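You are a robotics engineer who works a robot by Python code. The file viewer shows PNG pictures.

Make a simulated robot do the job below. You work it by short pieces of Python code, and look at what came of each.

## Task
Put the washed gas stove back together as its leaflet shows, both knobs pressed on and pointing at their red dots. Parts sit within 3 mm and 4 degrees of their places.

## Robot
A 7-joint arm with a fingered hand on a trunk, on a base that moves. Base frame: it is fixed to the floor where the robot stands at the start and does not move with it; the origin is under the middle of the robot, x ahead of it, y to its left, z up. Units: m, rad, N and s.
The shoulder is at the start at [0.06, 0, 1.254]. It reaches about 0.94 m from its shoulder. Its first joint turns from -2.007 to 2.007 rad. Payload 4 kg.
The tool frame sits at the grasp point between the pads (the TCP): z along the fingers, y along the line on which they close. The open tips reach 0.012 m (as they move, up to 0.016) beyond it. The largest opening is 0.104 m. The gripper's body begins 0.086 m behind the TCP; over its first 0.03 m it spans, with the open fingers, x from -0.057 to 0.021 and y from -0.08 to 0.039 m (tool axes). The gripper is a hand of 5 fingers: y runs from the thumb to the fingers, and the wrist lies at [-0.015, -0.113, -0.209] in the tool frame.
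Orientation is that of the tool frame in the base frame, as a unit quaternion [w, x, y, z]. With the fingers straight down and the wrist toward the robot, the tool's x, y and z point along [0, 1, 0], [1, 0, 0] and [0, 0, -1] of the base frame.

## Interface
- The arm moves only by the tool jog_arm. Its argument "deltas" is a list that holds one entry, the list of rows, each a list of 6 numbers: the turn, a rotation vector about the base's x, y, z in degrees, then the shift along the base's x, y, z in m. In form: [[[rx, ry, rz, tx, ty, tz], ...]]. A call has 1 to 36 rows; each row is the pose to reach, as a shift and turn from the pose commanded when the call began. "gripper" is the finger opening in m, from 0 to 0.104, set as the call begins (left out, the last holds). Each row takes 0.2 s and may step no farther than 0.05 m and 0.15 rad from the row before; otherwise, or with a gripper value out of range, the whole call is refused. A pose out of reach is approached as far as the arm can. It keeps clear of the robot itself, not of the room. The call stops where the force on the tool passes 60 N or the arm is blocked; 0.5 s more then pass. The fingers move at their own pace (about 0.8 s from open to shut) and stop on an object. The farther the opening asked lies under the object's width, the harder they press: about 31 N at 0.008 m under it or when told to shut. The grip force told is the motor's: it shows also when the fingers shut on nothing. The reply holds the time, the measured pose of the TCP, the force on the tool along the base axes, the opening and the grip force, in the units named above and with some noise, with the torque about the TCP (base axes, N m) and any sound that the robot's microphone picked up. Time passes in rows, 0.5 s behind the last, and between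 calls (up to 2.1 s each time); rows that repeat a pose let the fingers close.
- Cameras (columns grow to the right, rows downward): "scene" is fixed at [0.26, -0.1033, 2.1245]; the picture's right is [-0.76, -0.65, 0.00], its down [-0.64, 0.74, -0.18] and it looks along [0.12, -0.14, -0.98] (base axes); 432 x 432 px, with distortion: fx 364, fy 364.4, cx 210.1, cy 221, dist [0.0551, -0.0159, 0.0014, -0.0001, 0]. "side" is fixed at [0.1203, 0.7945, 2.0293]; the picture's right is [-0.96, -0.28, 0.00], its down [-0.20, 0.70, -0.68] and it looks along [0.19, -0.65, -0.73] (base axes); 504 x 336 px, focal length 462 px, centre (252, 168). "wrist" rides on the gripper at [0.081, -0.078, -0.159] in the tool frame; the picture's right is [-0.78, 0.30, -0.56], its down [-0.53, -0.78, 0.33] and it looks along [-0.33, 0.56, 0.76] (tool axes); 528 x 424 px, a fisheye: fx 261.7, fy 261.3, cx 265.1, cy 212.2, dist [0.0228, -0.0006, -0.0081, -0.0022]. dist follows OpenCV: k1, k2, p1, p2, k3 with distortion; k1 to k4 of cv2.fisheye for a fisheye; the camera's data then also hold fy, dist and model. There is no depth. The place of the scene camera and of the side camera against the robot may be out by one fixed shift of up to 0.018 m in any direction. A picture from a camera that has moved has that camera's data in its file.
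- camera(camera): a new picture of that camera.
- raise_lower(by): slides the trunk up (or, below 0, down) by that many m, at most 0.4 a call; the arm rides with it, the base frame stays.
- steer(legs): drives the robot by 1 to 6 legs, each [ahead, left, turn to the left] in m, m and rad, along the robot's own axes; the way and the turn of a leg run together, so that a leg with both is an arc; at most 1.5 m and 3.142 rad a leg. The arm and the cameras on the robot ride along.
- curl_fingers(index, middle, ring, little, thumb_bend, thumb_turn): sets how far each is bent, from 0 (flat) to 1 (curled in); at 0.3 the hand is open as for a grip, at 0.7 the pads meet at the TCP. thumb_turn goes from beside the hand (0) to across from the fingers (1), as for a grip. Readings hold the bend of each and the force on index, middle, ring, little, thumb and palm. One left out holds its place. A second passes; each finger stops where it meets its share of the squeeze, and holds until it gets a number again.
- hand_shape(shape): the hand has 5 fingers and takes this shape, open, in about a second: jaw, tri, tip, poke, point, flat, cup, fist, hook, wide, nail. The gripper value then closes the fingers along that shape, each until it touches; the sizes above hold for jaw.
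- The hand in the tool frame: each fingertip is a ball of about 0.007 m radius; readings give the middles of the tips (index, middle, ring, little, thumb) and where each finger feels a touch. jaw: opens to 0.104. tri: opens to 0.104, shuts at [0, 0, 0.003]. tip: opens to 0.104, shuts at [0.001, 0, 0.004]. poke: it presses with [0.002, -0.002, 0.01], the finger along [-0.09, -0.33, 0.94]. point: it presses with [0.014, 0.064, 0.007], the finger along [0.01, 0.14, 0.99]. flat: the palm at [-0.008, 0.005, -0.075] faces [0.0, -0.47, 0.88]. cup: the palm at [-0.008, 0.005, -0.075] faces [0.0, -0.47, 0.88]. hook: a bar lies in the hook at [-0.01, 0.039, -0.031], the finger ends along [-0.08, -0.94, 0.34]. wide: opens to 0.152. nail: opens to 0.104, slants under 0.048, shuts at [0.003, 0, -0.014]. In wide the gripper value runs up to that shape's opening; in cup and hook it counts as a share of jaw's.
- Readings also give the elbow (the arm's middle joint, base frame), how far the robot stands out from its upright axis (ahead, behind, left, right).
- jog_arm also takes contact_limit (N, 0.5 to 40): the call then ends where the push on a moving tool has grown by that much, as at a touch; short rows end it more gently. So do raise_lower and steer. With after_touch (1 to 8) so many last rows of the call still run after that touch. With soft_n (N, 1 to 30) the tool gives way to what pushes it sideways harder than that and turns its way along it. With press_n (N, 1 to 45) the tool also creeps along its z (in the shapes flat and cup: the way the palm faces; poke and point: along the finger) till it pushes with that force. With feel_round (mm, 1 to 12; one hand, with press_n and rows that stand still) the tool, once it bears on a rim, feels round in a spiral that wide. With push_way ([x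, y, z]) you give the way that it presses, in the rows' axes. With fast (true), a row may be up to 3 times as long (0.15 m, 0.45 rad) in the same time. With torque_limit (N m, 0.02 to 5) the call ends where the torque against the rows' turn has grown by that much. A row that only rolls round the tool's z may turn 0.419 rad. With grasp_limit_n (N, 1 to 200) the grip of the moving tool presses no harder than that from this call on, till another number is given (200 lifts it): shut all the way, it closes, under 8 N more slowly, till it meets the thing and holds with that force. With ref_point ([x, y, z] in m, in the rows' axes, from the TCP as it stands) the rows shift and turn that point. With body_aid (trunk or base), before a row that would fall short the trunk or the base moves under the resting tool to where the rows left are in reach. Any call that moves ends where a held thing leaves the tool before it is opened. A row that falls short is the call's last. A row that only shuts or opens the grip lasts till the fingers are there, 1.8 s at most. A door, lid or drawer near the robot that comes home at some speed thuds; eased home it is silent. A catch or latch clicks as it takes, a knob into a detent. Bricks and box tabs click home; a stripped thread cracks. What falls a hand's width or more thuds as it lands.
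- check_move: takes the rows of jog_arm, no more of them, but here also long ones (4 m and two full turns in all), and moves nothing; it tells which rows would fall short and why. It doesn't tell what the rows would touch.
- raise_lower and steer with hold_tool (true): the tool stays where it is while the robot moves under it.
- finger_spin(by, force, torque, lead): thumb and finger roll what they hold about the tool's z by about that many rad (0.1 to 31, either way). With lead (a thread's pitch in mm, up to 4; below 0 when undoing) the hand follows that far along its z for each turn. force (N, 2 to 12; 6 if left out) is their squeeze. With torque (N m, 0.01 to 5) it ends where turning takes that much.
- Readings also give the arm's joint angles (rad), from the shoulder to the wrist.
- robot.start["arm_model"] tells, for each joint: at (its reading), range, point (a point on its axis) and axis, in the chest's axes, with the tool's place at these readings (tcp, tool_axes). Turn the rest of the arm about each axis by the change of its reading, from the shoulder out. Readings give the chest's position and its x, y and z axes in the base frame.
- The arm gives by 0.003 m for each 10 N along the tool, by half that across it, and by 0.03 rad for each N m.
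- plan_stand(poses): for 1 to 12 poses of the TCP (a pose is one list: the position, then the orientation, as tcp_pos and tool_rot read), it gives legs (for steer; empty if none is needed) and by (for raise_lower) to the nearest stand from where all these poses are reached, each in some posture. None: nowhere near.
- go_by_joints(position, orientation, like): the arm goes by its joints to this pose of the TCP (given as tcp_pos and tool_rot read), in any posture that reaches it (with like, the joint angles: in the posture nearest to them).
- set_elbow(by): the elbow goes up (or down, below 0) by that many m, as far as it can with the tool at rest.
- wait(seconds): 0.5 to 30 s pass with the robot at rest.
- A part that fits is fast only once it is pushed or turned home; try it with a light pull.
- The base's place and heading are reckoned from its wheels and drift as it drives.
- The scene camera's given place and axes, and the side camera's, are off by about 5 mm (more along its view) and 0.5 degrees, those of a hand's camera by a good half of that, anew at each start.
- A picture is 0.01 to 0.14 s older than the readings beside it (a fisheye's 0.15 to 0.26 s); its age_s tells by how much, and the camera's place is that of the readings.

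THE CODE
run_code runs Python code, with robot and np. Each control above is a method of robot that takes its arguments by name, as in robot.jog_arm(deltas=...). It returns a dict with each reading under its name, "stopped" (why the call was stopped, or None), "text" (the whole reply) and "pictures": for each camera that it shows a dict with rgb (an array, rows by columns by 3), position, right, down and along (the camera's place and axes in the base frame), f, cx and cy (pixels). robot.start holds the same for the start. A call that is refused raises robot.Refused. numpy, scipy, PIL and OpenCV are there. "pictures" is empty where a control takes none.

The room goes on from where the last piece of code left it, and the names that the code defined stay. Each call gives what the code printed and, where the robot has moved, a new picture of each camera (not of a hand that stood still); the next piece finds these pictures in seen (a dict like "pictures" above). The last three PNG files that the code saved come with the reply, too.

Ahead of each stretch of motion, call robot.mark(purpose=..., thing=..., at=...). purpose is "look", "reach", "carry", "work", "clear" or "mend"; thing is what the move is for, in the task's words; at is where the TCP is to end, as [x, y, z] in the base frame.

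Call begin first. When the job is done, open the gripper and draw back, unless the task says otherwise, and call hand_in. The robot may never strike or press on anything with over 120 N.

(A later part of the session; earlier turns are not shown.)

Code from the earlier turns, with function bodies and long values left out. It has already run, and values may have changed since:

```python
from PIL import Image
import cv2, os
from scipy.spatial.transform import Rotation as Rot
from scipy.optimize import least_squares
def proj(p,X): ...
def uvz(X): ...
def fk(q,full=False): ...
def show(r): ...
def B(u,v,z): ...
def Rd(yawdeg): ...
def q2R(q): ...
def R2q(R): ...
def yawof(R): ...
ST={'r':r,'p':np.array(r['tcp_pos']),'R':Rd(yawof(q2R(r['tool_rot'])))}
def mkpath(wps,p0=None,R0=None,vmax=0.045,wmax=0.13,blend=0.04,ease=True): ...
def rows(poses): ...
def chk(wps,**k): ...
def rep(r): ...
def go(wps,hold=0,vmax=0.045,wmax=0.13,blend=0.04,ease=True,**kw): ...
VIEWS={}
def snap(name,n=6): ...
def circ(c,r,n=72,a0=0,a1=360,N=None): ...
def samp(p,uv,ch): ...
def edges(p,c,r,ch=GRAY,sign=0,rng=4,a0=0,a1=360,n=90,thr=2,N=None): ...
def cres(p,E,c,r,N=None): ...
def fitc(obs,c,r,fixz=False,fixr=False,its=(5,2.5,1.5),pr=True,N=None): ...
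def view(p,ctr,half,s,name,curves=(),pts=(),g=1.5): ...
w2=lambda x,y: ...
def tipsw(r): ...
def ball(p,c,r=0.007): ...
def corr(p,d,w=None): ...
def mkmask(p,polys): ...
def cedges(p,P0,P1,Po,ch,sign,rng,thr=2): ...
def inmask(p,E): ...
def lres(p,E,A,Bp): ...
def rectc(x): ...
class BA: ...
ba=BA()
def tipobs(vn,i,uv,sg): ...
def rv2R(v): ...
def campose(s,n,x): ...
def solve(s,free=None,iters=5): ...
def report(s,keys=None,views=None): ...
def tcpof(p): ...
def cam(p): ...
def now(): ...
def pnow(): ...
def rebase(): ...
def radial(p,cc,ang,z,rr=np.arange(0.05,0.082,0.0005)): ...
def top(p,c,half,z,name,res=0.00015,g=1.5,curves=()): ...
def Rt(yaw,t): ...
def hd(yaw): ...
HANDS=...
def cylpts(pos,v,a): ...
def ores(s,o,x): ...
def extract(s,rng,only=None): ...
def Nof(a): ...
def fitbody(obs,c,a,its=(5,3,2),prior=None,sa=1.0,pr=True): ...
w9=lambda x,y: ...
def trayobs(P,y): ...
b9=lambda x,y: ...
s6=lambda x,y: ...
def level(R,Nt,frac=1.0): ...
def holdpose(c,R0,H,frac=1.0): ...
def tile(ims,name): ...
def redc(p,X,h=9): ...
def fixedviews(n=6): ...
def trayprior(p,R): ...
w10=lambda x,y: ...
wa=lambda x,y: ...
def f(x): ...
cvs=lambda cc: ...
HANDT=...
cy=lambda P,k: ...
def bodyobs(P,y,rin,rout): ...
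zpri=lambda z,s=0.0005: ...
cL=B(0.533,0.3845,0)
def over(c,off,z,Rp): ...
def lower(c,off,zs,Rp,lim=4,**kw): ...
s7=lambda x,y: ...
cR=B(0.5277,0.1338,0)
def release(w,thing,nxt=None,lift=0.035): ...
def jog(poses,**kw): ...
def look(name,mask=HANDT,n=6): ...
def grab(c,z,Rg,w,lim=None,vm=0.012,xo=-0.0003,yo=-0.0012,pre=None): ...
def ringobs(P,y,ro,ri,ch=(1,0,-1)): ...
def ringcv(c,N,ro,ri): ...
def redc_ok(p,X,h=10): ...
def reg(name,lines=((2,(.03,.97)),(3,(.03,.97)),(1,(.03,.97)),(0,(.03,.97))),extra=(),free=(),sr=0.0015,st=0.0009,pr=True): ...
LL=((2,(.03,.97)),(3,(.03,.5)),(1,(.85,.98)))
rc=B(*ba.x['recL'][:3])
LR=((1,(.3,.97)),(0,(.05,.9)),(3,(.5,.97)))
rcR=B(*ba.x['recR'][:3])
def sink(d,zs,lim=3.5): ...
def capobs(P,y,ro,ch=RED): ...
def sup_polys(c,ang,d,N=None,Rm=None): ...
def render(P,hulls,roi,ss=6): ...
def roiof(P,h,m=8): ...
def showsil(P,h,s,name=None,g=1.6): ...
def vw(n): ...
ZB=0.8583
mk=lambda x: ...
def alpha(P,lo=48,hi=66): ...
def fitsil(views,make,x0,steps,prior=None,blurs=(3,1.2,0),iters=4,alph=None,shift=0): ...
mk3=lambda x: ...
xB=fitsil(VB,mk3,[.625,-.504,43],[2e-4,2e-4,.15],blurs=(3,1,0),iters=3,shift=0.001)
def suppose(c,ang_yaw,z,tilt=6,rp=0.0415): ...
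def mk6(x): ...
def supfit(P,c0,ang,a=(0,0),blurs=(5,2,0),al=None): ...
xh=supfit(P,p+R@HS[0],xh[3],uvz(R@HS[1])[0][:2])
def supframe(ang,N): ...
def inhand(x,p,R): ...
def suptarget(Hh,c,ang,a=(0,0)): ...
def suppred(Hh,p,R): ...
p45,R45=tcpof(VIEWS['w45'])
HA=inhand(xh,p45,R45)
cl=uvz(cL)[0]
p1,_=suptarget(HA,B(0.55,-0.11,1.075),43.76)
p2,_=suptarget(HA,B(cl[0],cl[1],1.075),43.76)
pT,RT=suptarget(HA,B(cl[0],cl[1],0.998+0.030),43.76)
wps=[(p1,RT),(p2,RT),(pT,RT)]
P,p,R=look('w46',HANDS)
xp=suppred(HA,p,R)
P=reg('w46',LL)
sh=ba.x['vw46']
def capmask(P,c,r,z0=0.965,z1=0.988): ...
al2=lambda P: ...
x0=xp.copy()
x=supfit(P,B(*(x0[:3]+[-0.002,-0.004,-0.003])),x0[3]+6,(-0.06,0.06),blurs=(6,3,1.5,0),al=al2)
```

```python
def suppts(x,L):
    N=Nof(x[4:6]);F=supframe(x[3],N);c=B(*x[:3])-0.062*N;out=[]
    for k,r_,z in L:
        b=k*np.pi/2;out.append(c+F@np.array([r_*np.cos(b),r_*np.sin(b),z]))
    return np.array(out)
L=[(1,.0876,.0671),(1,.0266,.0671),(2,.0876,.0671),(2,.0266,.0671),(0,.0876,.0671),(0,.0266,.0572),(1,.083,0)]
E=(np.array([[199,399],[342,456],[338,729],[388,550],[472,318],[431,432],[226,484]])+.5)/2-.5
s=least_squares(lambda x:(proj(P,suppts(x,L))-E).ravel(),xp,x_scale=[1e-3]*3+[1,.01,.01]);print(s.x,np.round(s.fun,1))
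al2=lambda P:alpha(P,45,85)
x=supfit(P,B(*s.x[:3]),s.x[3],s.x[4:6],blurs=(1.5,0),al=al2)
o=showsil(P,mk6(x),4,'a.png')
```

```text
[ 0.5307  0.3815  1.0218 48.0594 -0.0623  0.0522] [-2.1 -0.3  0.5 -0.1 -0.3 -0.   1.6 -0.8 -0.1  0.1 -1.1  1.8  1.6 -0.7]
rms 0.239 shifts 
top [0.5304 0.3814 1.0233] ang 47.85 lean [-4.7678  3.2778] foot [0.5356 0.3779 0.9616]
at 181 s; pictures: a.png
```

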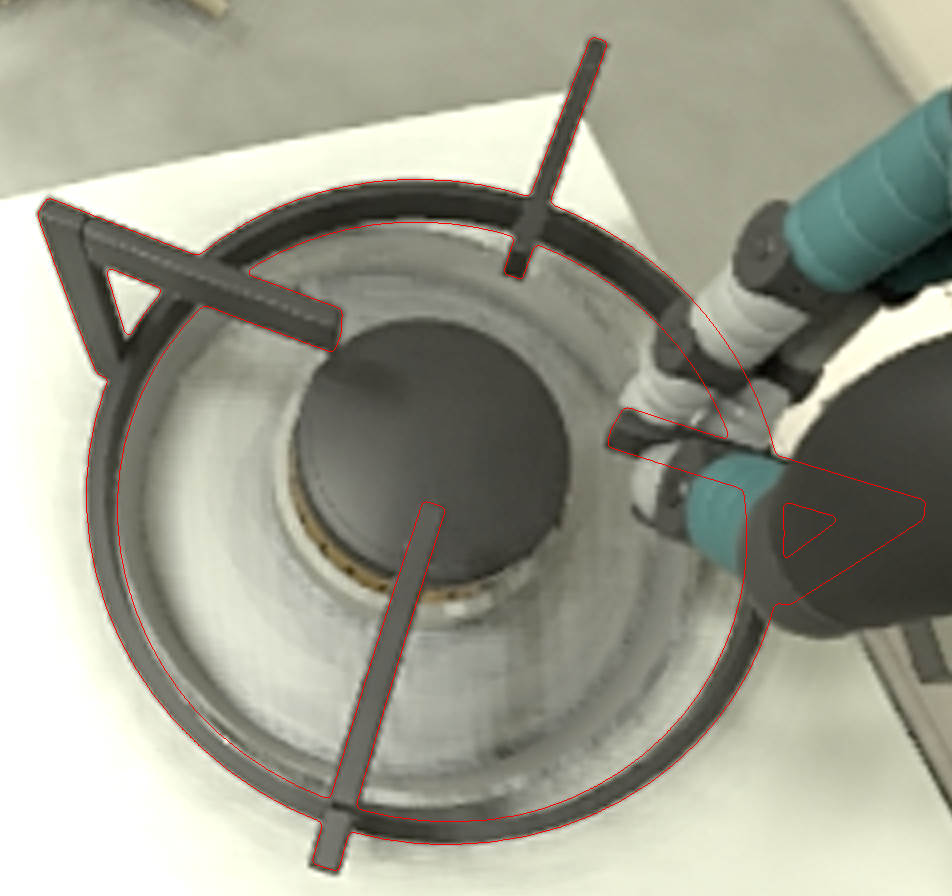

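```python
HA=inhand(x,p,R);print(HA[0],HA[1][:,2])
cS=np.array([0.5333,0.3843])
pT,RT=suptarget(HA,B(*cS,0.998+0.0205),43.6,(0.008,-0.006))
print(uvz(pT),yawof(RT),np.degrees(uvz(RT[:,2])))
r=go([(pT,RT)],hold=3,vmax=0.012,wmax=0.05)
P,p,R=look('w47',HANDS)
P=reg('w47',LL);P['mask']=VIEWS['w47']['mask'].copy();capmask(P,cL,0.036)
xp=suppred(HA,p,R);print(xp)
x=supfit(P,B(*xp[:3]),xp[3],xp[4:6],blurs=(3,1.5,0),al=al2)
o=showsil(P,mk6(x),4,'a.png')
```

```text
[ 0.0401 -0.007   0.0134] [ 0.2928  0.066  -0.9539]
[[0.5645 0.3549 1.0196]] 37.341774463426376 [[ -7.7724  15.8834 -54.4987]]
t 182.6 stop: None | uvz [0.5633 0.3569 1.0192] yaw 37.2 tilt [-7.56 15.72] err mm [-1.2  2.  -0.4]
   F [-0.1  0.7 -3.6] T [-0.1  -0.11 -0.03] w 0.0 gf 31.0 ff [15.9, 13.6, 0.0, 0.0, 29.5, 0.1] q [-0.606, 1.155, 0.305, 1.019, -0.063, 0.253, 0.117]
   >> mean force: [-0.02, -0.07, -3.55]
   >> touch: [[0.0078, 0.0, 0.004], [-0.0076, 0.0026, 0.0029], -, -, [-0.0008, -0.0045, 0.0035]]
   >> joints allow a turn about the tool's z of: [1.222, -1.047]
view w47 cmd-meas mm [ 0.6 -1.9 -1.3]
w47 dotL  3 0.09/0.41 | w47 stove 2 23 0.30/0.30 | w47 stove 3 18 -0.30/0.30 | w47 stove 1 22 -0.20/0.20 | 
vw47 [-1.   1.9 -0.9 -2.5 -0.9  0.8] [1.3 1.3 1.2 0.5 0.4 0.3]
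[ 0.5327  0.3862  1.0198 43.6406  0.0075 -0.0048]
rms 0.259 shifts 
top [0.5325 0.3839 1.018 ] ang 43.24 lean [-0.5029  0.7996] foot [0.5331 0.3831 0.956 ]
at 183 s; pictures: scene, wrist, side, a.png
```

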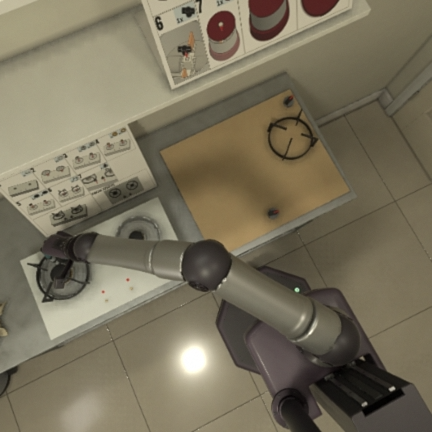

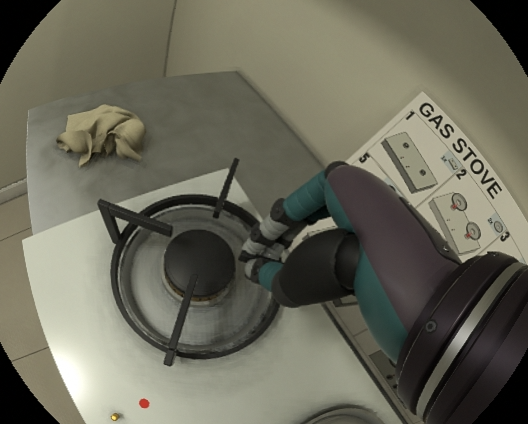

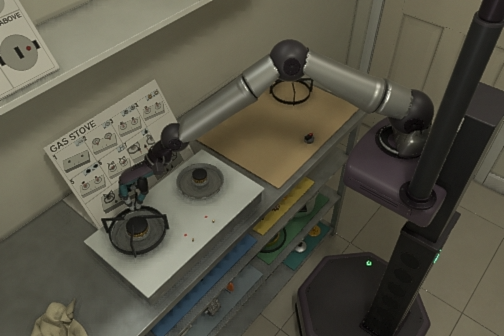

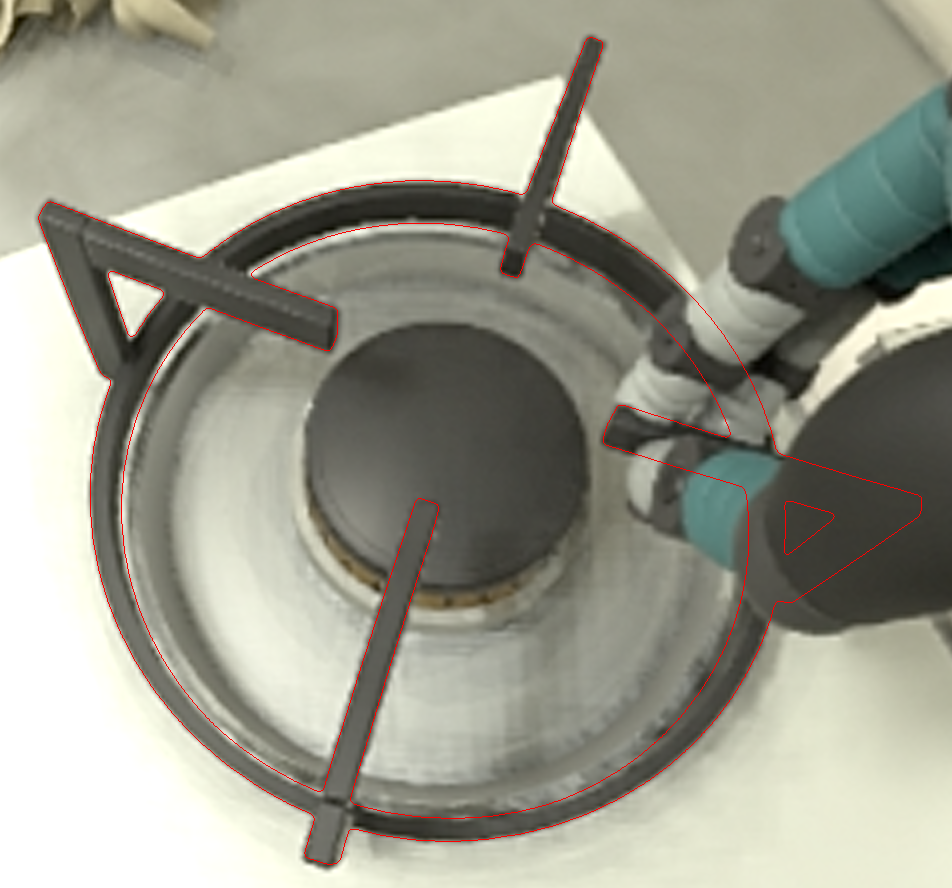

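```python
o=view(P,B(*cS,0.955),(110,110),4.5,'a.png',curves=[circ(B(*cS,0.952),0.0734)[::3],circ(B(*cS,0.952),0.0704)[::3],circ(B(*cS,0.9845),0.0325)[::3]])
print(rc,rcR)
```

```text
a.png origin (88, 161) scale 4.5
[0.6398 0.1504 0.9675] [ 0.5381 -0.0784  0.9676]
at 183 s; pictures: a.png
```

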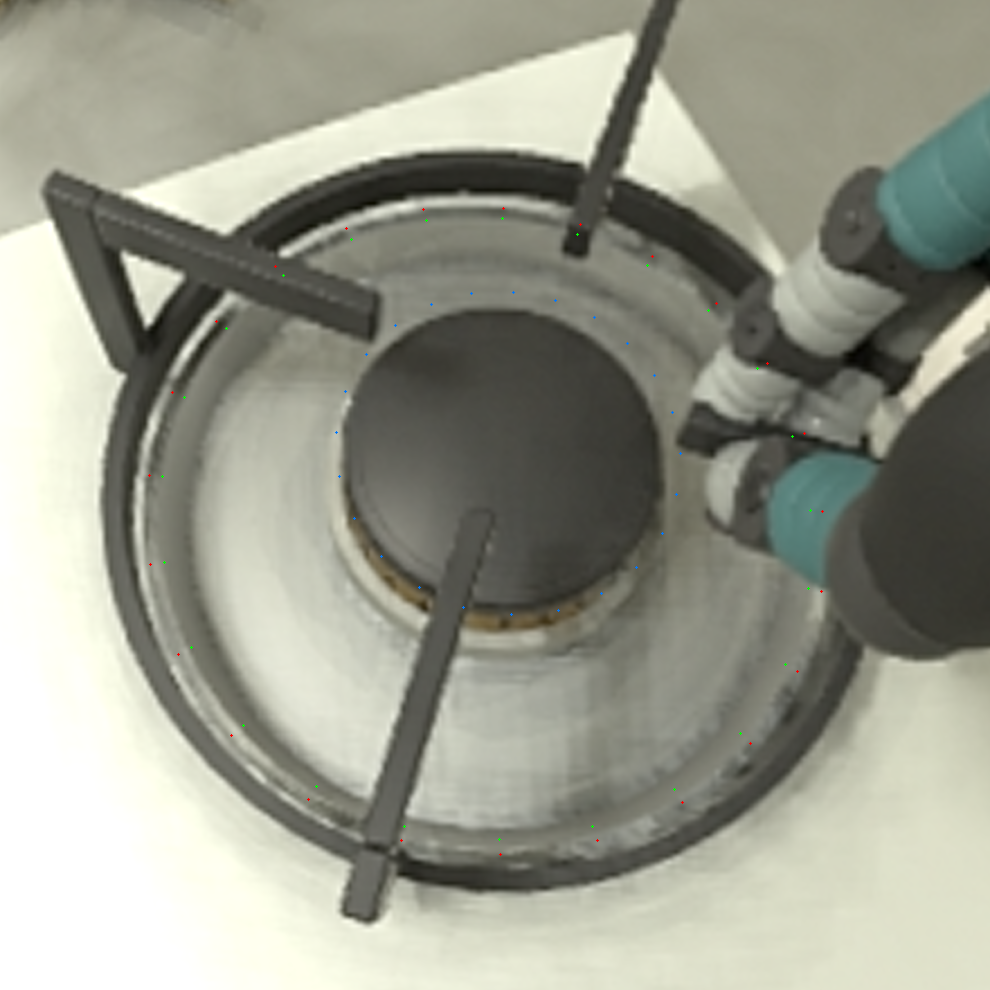

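```python
r=sink(B(0.0002,0.0009,0),[0.002,0.006,0.010,0.014,0.017,0.019,0.0205,0.022,0.022],lim=4.5)
P,p,R=look('w48',HANDS)
P=reg('w48',LL);P['mask']=VIEWS['w48']['mask'].copy();capmask(P,cL,0.036)
HA=inhand(x,*tcpof(VIEWS['w47']))
xp=suppred(HA,p,R);print(xp)
x=supfit(P,B(*xp[:3]),xp[3],xp[4:6],blurs=(3,1.5,0),al=al2)
o=showsil(P,mk6(x),4,'a.png')
```

```text
t 185.3 stop: stopped in row 9: the force on the tool changed by as much as was asked; the commanded pose now lies on the row's line, as far along as the tool got | uvz [0.5635 0.3578 1.0014] yaw 37.3 tilt [-7.77 15.77] err mm [-0.6  0.1  2.5]
   F [-1.1  1.  -0.5] T [-0.08 -0.06  0.04] w 0.0 gf 30.7 ff [16.7, 12.8, 0.0, 0.0, 29.2, 0.0] q [-0.606, 1.196, 0.311, 1.004, -0.065, 0.232, 0.106]
   >> touch: [[0.008, 0.0004, 0.004], [-0.0113, 0.0021, 0.0031], -, -, [0.0009, -0.0039, 0.0028]]
   >> joints allow a turn about the tool's z of: [1.222, -1.047]
   >> stopped in row 9: the force on the tool changed by as much as was asked; the commanded pose now lies on the row's line, as far along as the tool got
sunk mm 19.12126584368723 19.53458111521855
view w48 cmd-meas mm [-0.  0.  0.]
w48 dotL  3 0.08/0.57 | w48 stove 2 23 0.21/0.21 | w48 stove 3 18 -0.15/0.15 | w48 stove 1 22 -0.15/0.15 | 
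vw48 [-1.   0.7 -0.5 -1.4 -0.7  0.1] [1.3 1.3 1.1 0.4 0.4 0.3]
[ 0.5307  0.3844  0.999  43.1689 -0.0078  0.0118]
rms 0.318 shifts 
top [0.5324 0.385  0.9994] ang 42.84 lean [-0.113   0.1124] foot [0.5325 0.3849 0.9374]
at 185 s; pictures: scene, wrist, side, a.png
```

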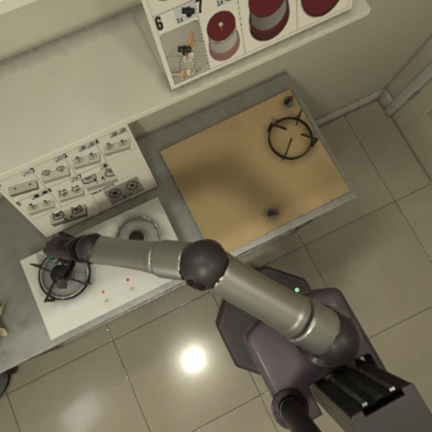

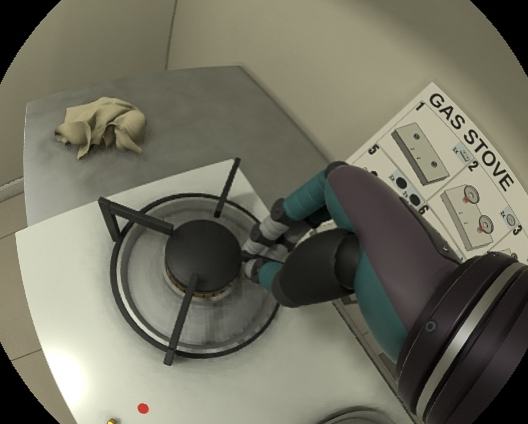

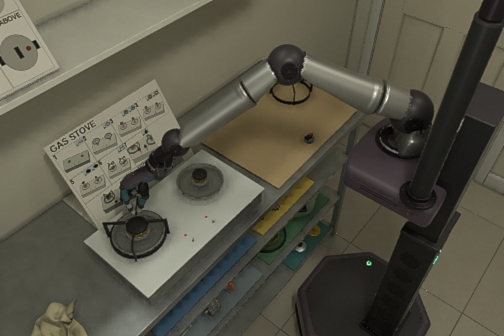

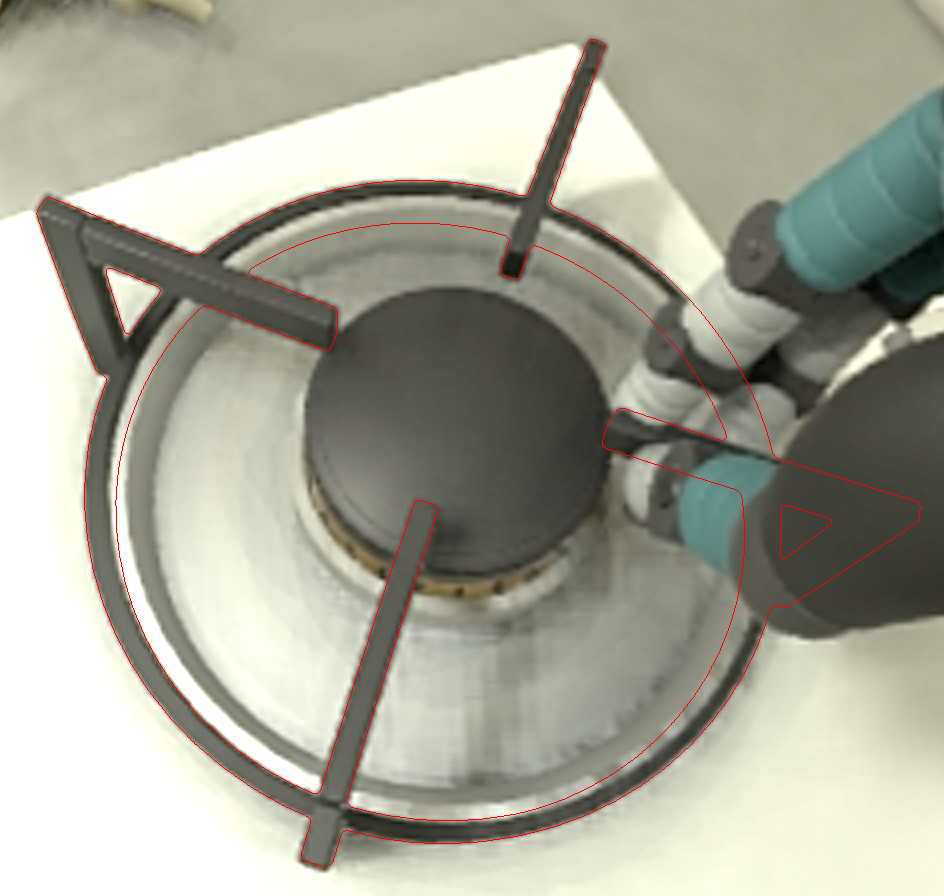

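```python
cB=B(xB[0],xB[1],0)
for yaw in(-47.4,42.6):
    pg,Rg=suppose(cB,yaw,0.9204,rp=0.0395)
    print(yaw,uvz(pg))
    wps=[(ST['p']+[0,0,0.06],None),(B(0.57,0.1,1.07),Rt(30,4)),(pg+[0,0,0.11],Rg),(pg+[0,0,0.026],Rg)]
    ps=mkpath(wps,vmax=0.047,wmax=0.13);print(len(ps))
    r=robot.check_move(deltas=[rows(ps)]);print(r['text'][:400])
```

```text
-47.4 [[ 0.5977 -0.53    0.9234]]
23
every row is in reach
fingertips at the last pose, as now bent (base frame): [[0.361, -0.72, 0.944], [0.343, -0.728, 0.945], [0.325, -0.717, 1.012], [0.312, -0.718, 1.018], [0.349, -0.711, 0.944]]
42.6 [[ 0.6535 -0.5331  0.9234]]
23
every row is in reach
fingertips at the last pose, as now bent (base frame): [[0.403, -0.734, 0.944], [0.412, -0.751, 0.945], [0.4, -0.77, 1.012], [0.402, -0.782, 1.018], [0.395, -0.745, 0.944]]
at 185 s; pictures: scene, wrist, side
```

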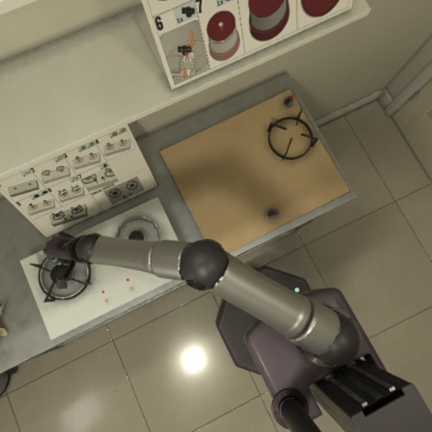

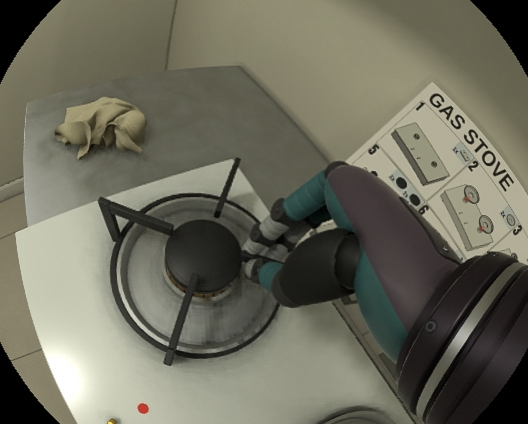

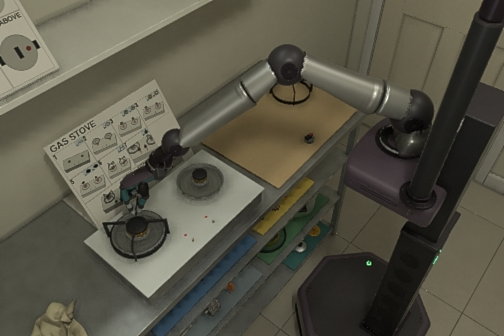

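```python
r=release(0.026,'pan support',lift=0.04)
pg,Rg=suppose(cB,-47.4,0.9204,rp=0.0395)
robot.mark(purpose='reach',thing='pan support',at=pg.tolist())
wps=[(B(0.565,0.30,1.065),None),(pg+[0,0.0,0.10],Rg),(pg+[0,0,0.026],Rg)]
r=go(wps,hold=4,vmax=0.047,wmax=0.13,blend=0.05)
P,p,R=look('w49',HANDT)
xB2=fitsil([P],mk3,xB,[2e-4,2e-4,.15],blurs=(4,2,0));print(xB2)
o=showsil(P,mk3(xB2),4,'a.png')
view(P,np.array([264,212]),(264,212),2,'w.png');
```

```text
t 187.4 stop: None | uvz [0.5623 0.3572 1.0397] yaw 37.2 tilt [-7.83 15.9 ] err mm [ 0.3 -0.  -2.1]
   F [-0.4  0.1 -0.1] T [ 0.   -0.01 -0.02] w 0.026 gf 0.0 ff [0.1, 0.0, 0.0, 0.1, 0.1, 0.0] q [-0.607, 1.122, 0.304, 1.025, -0.056, 0.281, 0.124]
   >> joints allow a turn about the tool's z of: [1.222, -1.047]
t 193.4 stop: None | uvz [ 0.5991 -0.53    0.9485] yaw -47.5 tilt [ 3.93 -4.69] err mm [ 1.4  0.1 -0.9]
   F [ 0.3  0.2 -0.8] T [-0.04  0.01  0.03] w 0.026 gf 0.0 ff [0.0, 0.1, 0.0, 0.0, 0.1, 0.1] q [0.248, 1.073, -0.368, 1.515, 0.197, -0.103, 0.305]
   >> mean force: [0.22, -0.05, -0.04]
   >> joints allow a turn about the tool's z of: [2.094, -2.443]
view w49 cmd-meas mm [-0.8  0.7  0.8]
rms 0.265 shifts 
[ 0.627  -0.5038 42.6759]
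w.png origin (0, 0) scale 2
at 193 s; pictures: scene, wrist, side, a.png, w.png
```

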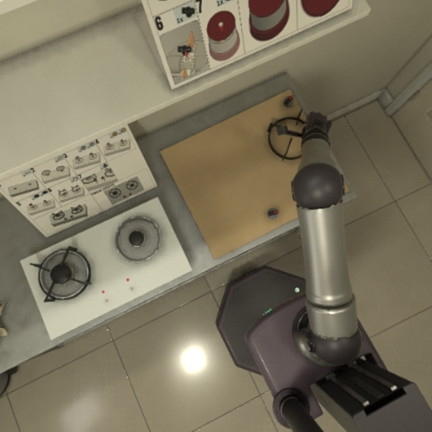

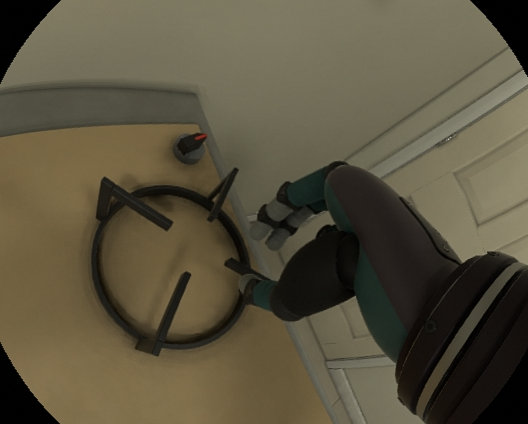

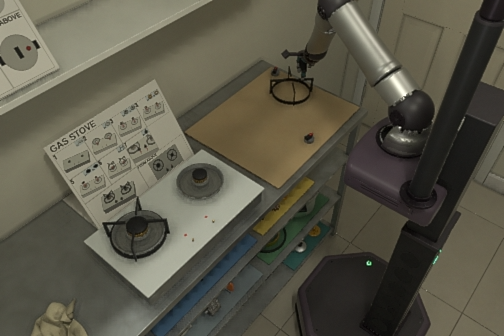

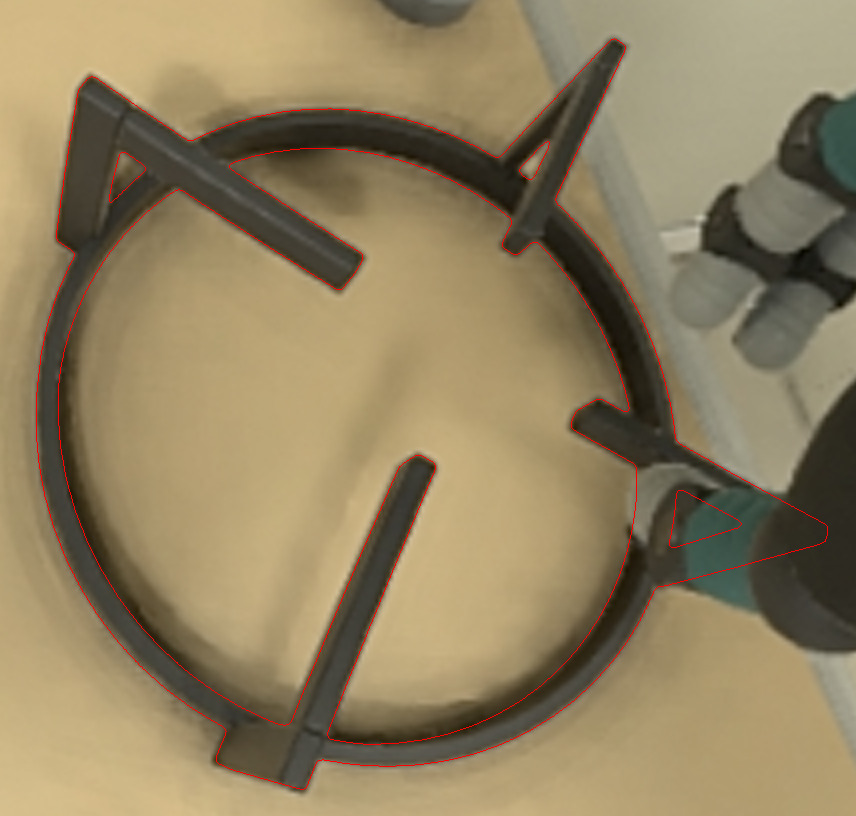

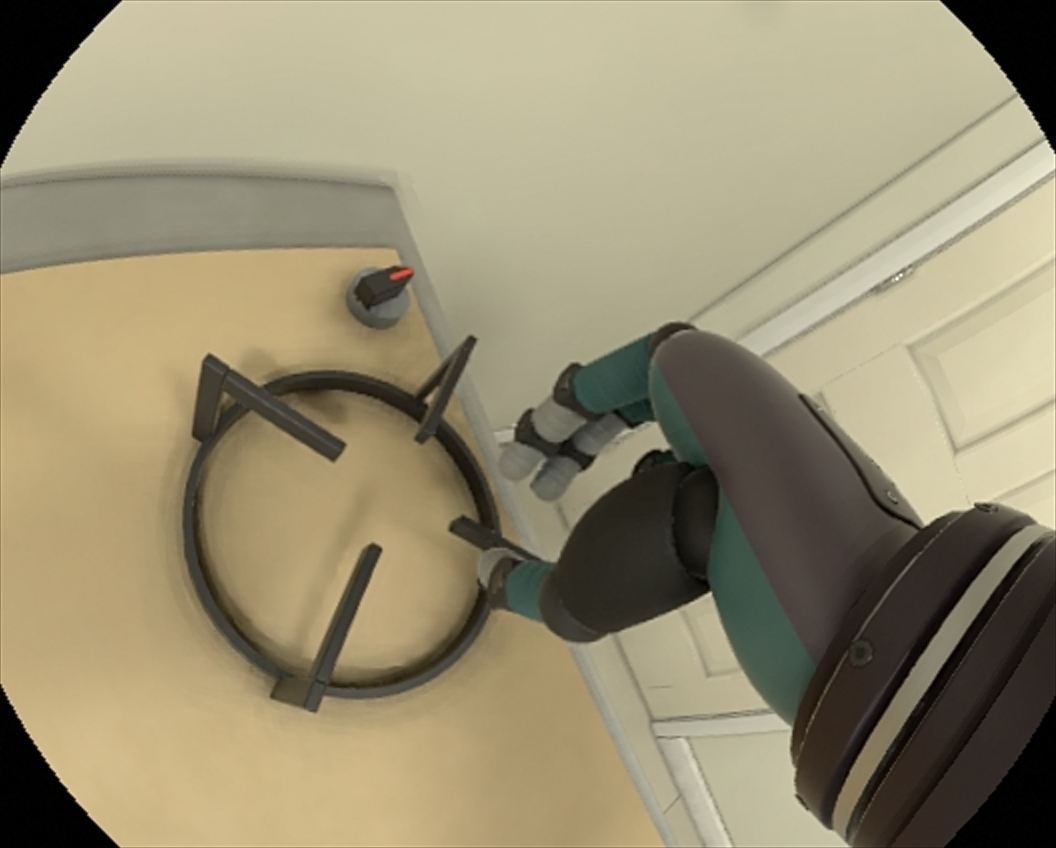

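```python
cB=B(xB2[0],xB2[1],0)
pg,Rg=suppose(cB,xB2[2]-90,0.9204,rp=0.0395)
r=go([(pg+[0,0,0.012],Rg),(pg,Rg)],vmax=0.012,blend=0.008)
assert r['stopped'] is None and max(r['finger forces'])<1.5
r=jog([(pg,Rg)]*3,gripper=0.0);print(r['fingertips'])
P,p,R=look('w50',HANDS)
xB3=fitsil([P],mk3,xB2,[2e-4,2e-4,.15],blurs=(3,1.5,0));print(xB3)
o=showsil(P,mk3(xB3),4,'a.png')
HB0=inhand(np.r_[xB3[:2],ZB+0.062,xB3[2]-90,0,0],p,R);print(HB0[0],HB0[1])
```

```text
t 194.7 stop: None | uvz [ 0.5979 -0.5298  0.9223] yaw -47.4 tilt [ 4.07 -4.46] err mm [ 0.3  0.4 -1.1]
   F [-0.3 -0.   0.2] T [ 0.   -0.01  0.01] w 0.026 gf 0.1 ff [0.0, 0.0, 0.0, 0.1, 0.1, 0.0] q [0.253, 1.129, -0.361, 1.494, 0.206, -0.138, 0.312]
   >> joints allow a turn about the tool's z of: [2.094, -2.443]
t 197.0 stop: None | uvz [ 0.598  -0.5296  0.9221] yaw -47.5 tilt [ 4.09 -4.72] err mm [ 0.4  0.6 -1.3]
   F [-0.7 -0.3  0. ] T [-0.   -0.02 -0.02] w 0.0 gf 30.9 ff [15.7, 12.4, 0.0, 0.0, 28.8, 0.1] q [0.251, 1.131, -0.361, 1.494, 0.208, -0.14, 0.314]
   >> mean force: [-0.06, -0.13, 0.2]
   >> touch: [[0.0087, 0.0016, 0.0026], [-0.0089, 0.0015, 0.003], -, -, [-0.0001, -0.0036, 0.0036]]
   >> joints allow a turn about the tool's z of: [2.094, -2.443]
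[[0.0091, 0.006, 0.004], [-0.0092, 0.0057, 0.0024], [-0.025, -0.0066, -0.0636], [-0.0363, -0.0075, -0.0684], [0.0002, -0.0076, 0.0027]]
view w50 cmd-meas mm [ 0.4  0.3 -0.9]
rms 0.269 shifts 
[ 0.6255 -0.5052 42.4168]
[0.038  0.0001 0.0039] [[-0.002   1.     -0.0013]
 [ 0.9943  0.0021  0.1062]
 [ 0.1062 -0.001  -0.9943]]
at 197 s; pictures: scene, wrist, side, a.png
```

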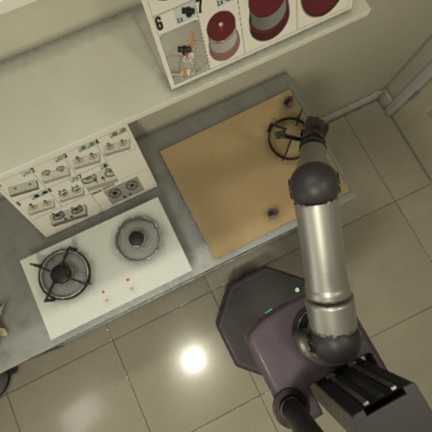

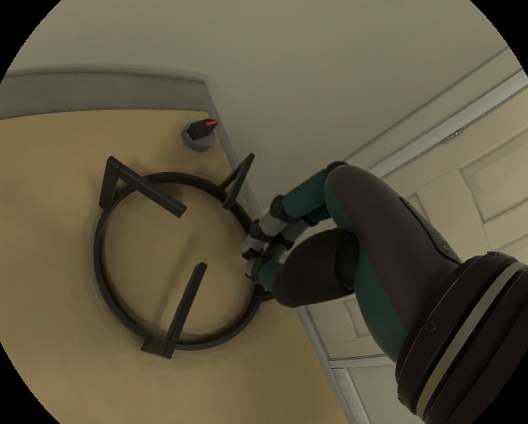

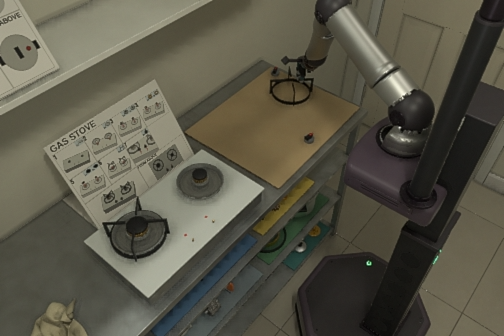

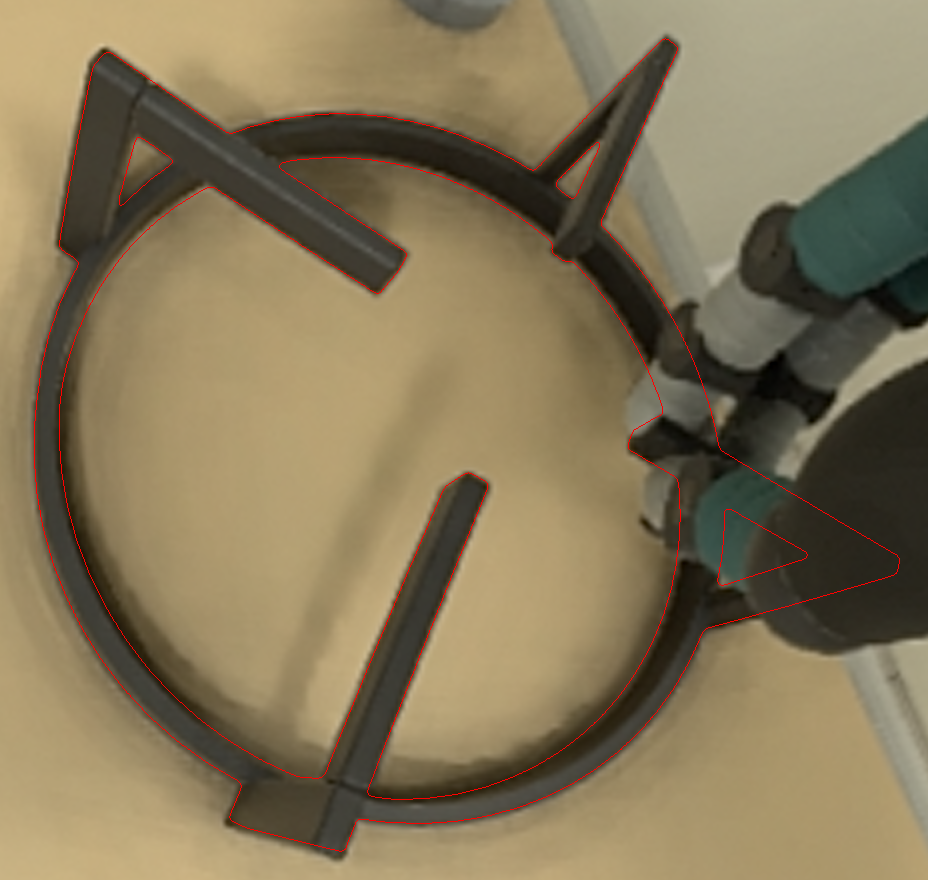

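```python
H45=inhand(xh,p45,R45);HB=(H45[0]+[-0.001,0.001,0.0005],H45[1])
cSR=np.array([0.528,0.1337])
pT,RT=suptarget(HB,B(*cSR,0.998+0.036),43.2)
p2,_=suptarget(HB,B(*cSR,1.085),43.2)
p0,R0=ST['p'].copy(),ST['R'].copy()
Rm=Rot.from_rotvec(0.85*Rot.from_matrix(RT@R0.T).as_rotvec()).as_matrix()@R0
wps=[(p0+[0,0,0.07],None),(B(0.57,-0.08,1.10),Rm),(p2,RT),(pT,RT)]
ps=mkpath(wps,vmax=0.036,wmax=0.11,blend=0.03)
for q,Rq in ps[::2]:
    xq=suppred(HB,q,Rq);print(np.round(xq[:4],3),np.round(np.degrees(xq[4:]),1),'low %.3f'%(mk6(xq)[...,2].min()))
print(len(ps));print(robot.check_move(deltas=[rows(ps)])['text'][:200])
```

```text
[  0.625  -0.505   0.933 -46.79 ] [8.  8.3] low 0.855
[  0.621  -0.476   0.99  -42.333] [7.3 8.3] low 0.912
[  0.611  -0.404   1.007 -30.897] [5.7 7.9] low 0.931
[  0.6    -0.333   1.023 -19.433] [4.2 7.3] low 0.950
[ 0.588 -0.263  1.04  -7.951] [2.9 6.4] low 0.969
[ 0.576 -0.196  1.057  3.539] [1.7 5.2] low 0.988
[ 0.565 -0.129  1.074 15.027] [0.9 3.8] low 1.007
[ 0.554 -0.064  1.091 26.422] [0.3 2.3] low 1.026
[ 0.544  0.003  1.093 33.372] [0.1 1.4] low 1.029
[ 0.536  0.07   1.089 38.396] [0.  0.7] low 1.026
[ 0.528  0.132  1.074 43.053] [-0.  0.] low 1.012
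[ 0.528  0.134  1.034 43.2  ] [0. 0.] low 0.972
23
every row is in reach
fingertips at the last pose, as now bent (base frame): [[0.558, -0.103, 1.034], [0.564, -0.12, 1.031], [0.557, -0.153, 1.093], [0.559, -0.164, 1.095], [0.548, -0.116, 1.033]]
at 197 s; pictures: scene, wrist, side
```

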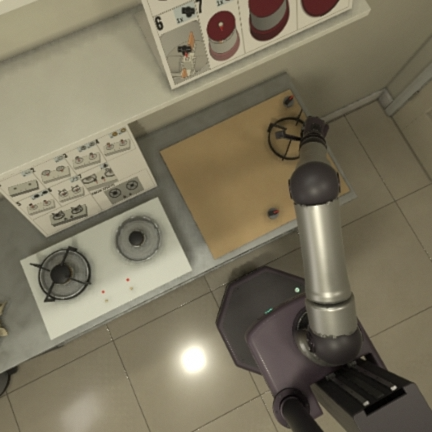

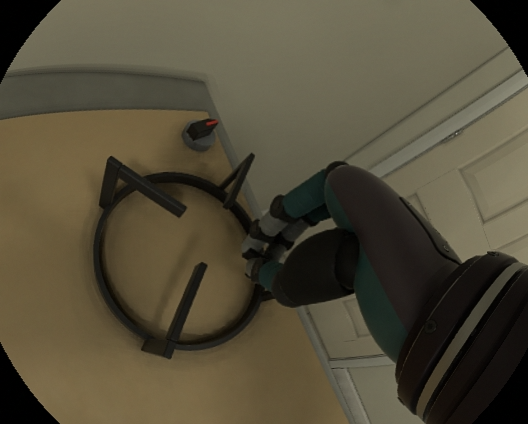

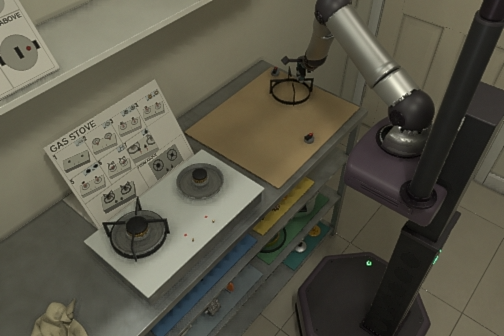

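```python
robot.mark(purpose='carry',thing='pan support',at=(pT-[0,0,0.036]).tolist())
pre=[(p0+[0,0,z],R0) for z in(0.005,0.014,0.028)]
ps=pre+mkpath(wps,p0=pre[-1][0],R0=R0,vmax=0.036,wmax=0.11,blend=0.03)
r=jog(ps+[ps[-1]]*4)
P,p,R=look('w51',HANDS)
P=reg('w51',LR);P['mask']=VIEWS['w51']['mask'].copy();capmask(P,cR,0.027)
xp=suppred(HB,p,R);print(xp)
o=showsil(P,mk6(xp),4,'a.png')
view(P,np.array([264,212]),(264,212),2,'w.png');
```

```text
t 203.8 stop: None | uvz [0.5549 0.1097 1.036 ] yaw 41.6 tilt [-3.76 11.83] err mm [-0.   4.3 -1.1]
   F [ 0.6  0.1 -2.5] T [-0.09 -0.08 -0.03] w 0.0 gf 30.9 ff [15.7, 13.8, 0.0, 0.0, 29.3, 0.0] q [0.094, 0.918, 0.679, 1.682, -0.414, 0.063, -0.073]
   >> mean force: [0.1, -0.07, -3.65]
   >> touch: [[0.0095, 0.0012, 0.0047], [-0.0094, 0.0015, 0.0031], -, -, [-0.0006, -0.0031, 0.0034]]
   >> joints allow a turn about the tool's z of: [3.316, -2.967]
view w51 cmd-meas mm [ 0.9 -2.6  1. ]
w51 dotR  3 -0.43/1.04 | w51 dotL  3 -0.56/0.85 | w51 stove 1 20 -0.02/0.15 | w51 stove 0 17 0.09/0.09 | w51 stove 3 22 -0.36/0.36 | 
vw51 [ 0.2  0.1  0.2 -0.3  0.1  0.3] [1.3 1.3 1.2 0.4 0.4 0.4]
[ 0.527   0.1362  1.0331 43.3765  0.0032  0.0005]
w.png origin (0, 0) scale 2
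at 204 s; pictures: scene, wrist, side, a.png, w.png
```

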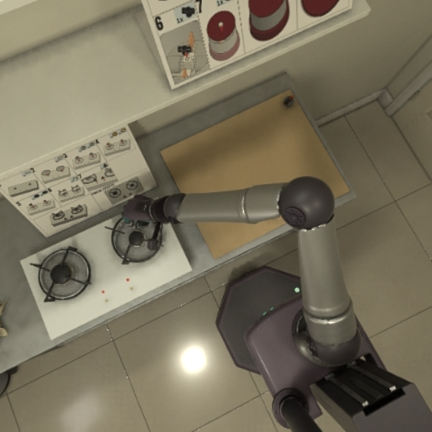

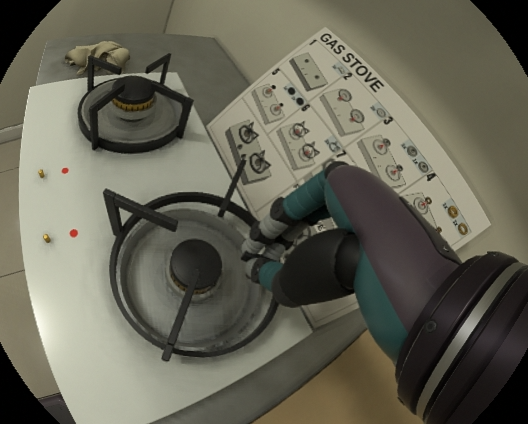

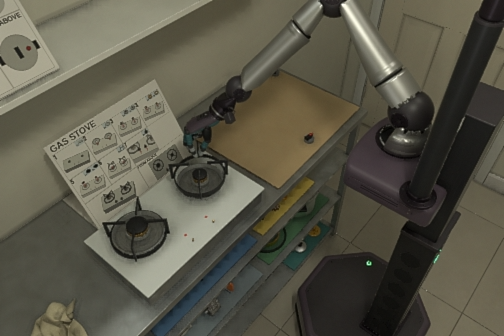

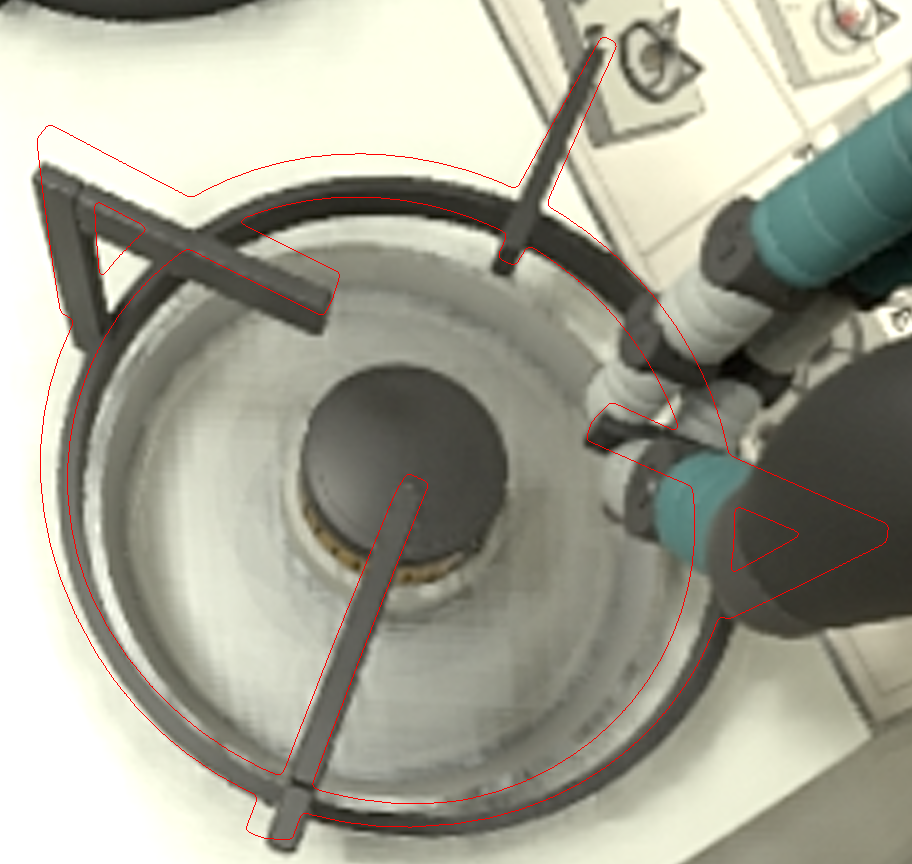

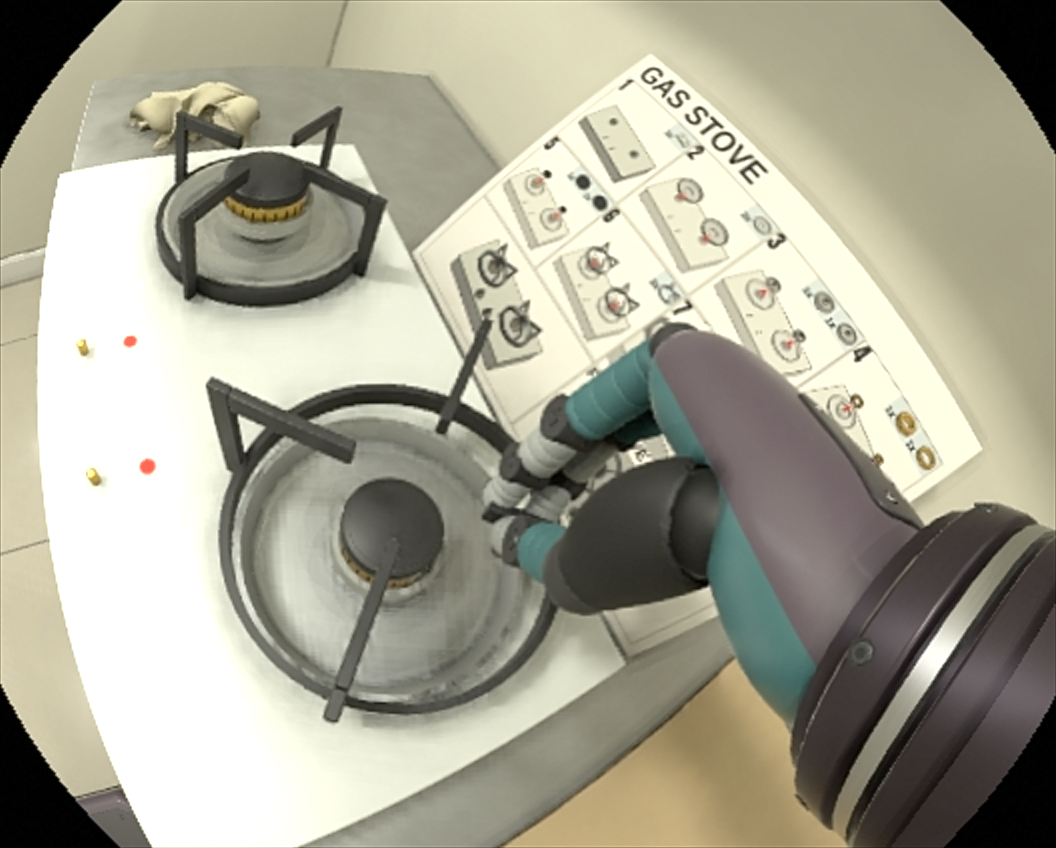

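```python
E=(np.array([[213,381],[354,442],[331,718],[393,540],[487,322],[441,431],[232,469]])+.5)/2-.5
s=least_squares(lambda x:(proj(P,suppts(x,L))-E).ravel(),xp,x_scale=[1e-3]*3+[1,.01,.01]);print(s.x,np.round(s.fun,1))
x=supfit(P,B(*s.x[:3]),s.x[3],s.x[4:6],blurs=(1.5,0),al=al2)
o=showsil(P,mk6(x),4,'a.png')
view(P,B(*cSR,0.955),(110,110),4,'b.png',curves=[circ(B(*cSR,0.952),0.0734),circ(B(*cSR,0.984),0.0225)]);
```

```text
[ 0.5264  0.1356  1.0299 44.1313 -0.0245  0.0546] [-1.9 -1.3 -0.1  1.6 -0.2 -0.7  1.7 -0.4  0.2 -0.2 -0.9  0.9  1.3  0.1]
rms 0.228 shifts 
top [0.5261 0.1352 1.0305] ang 44.20 lean [-2.9845  2.9069] foot [0.5293 0.1321 0.9686]
b.png origin (83, 163) scale 4
at 204 s; pictures: a.png, b.png
```

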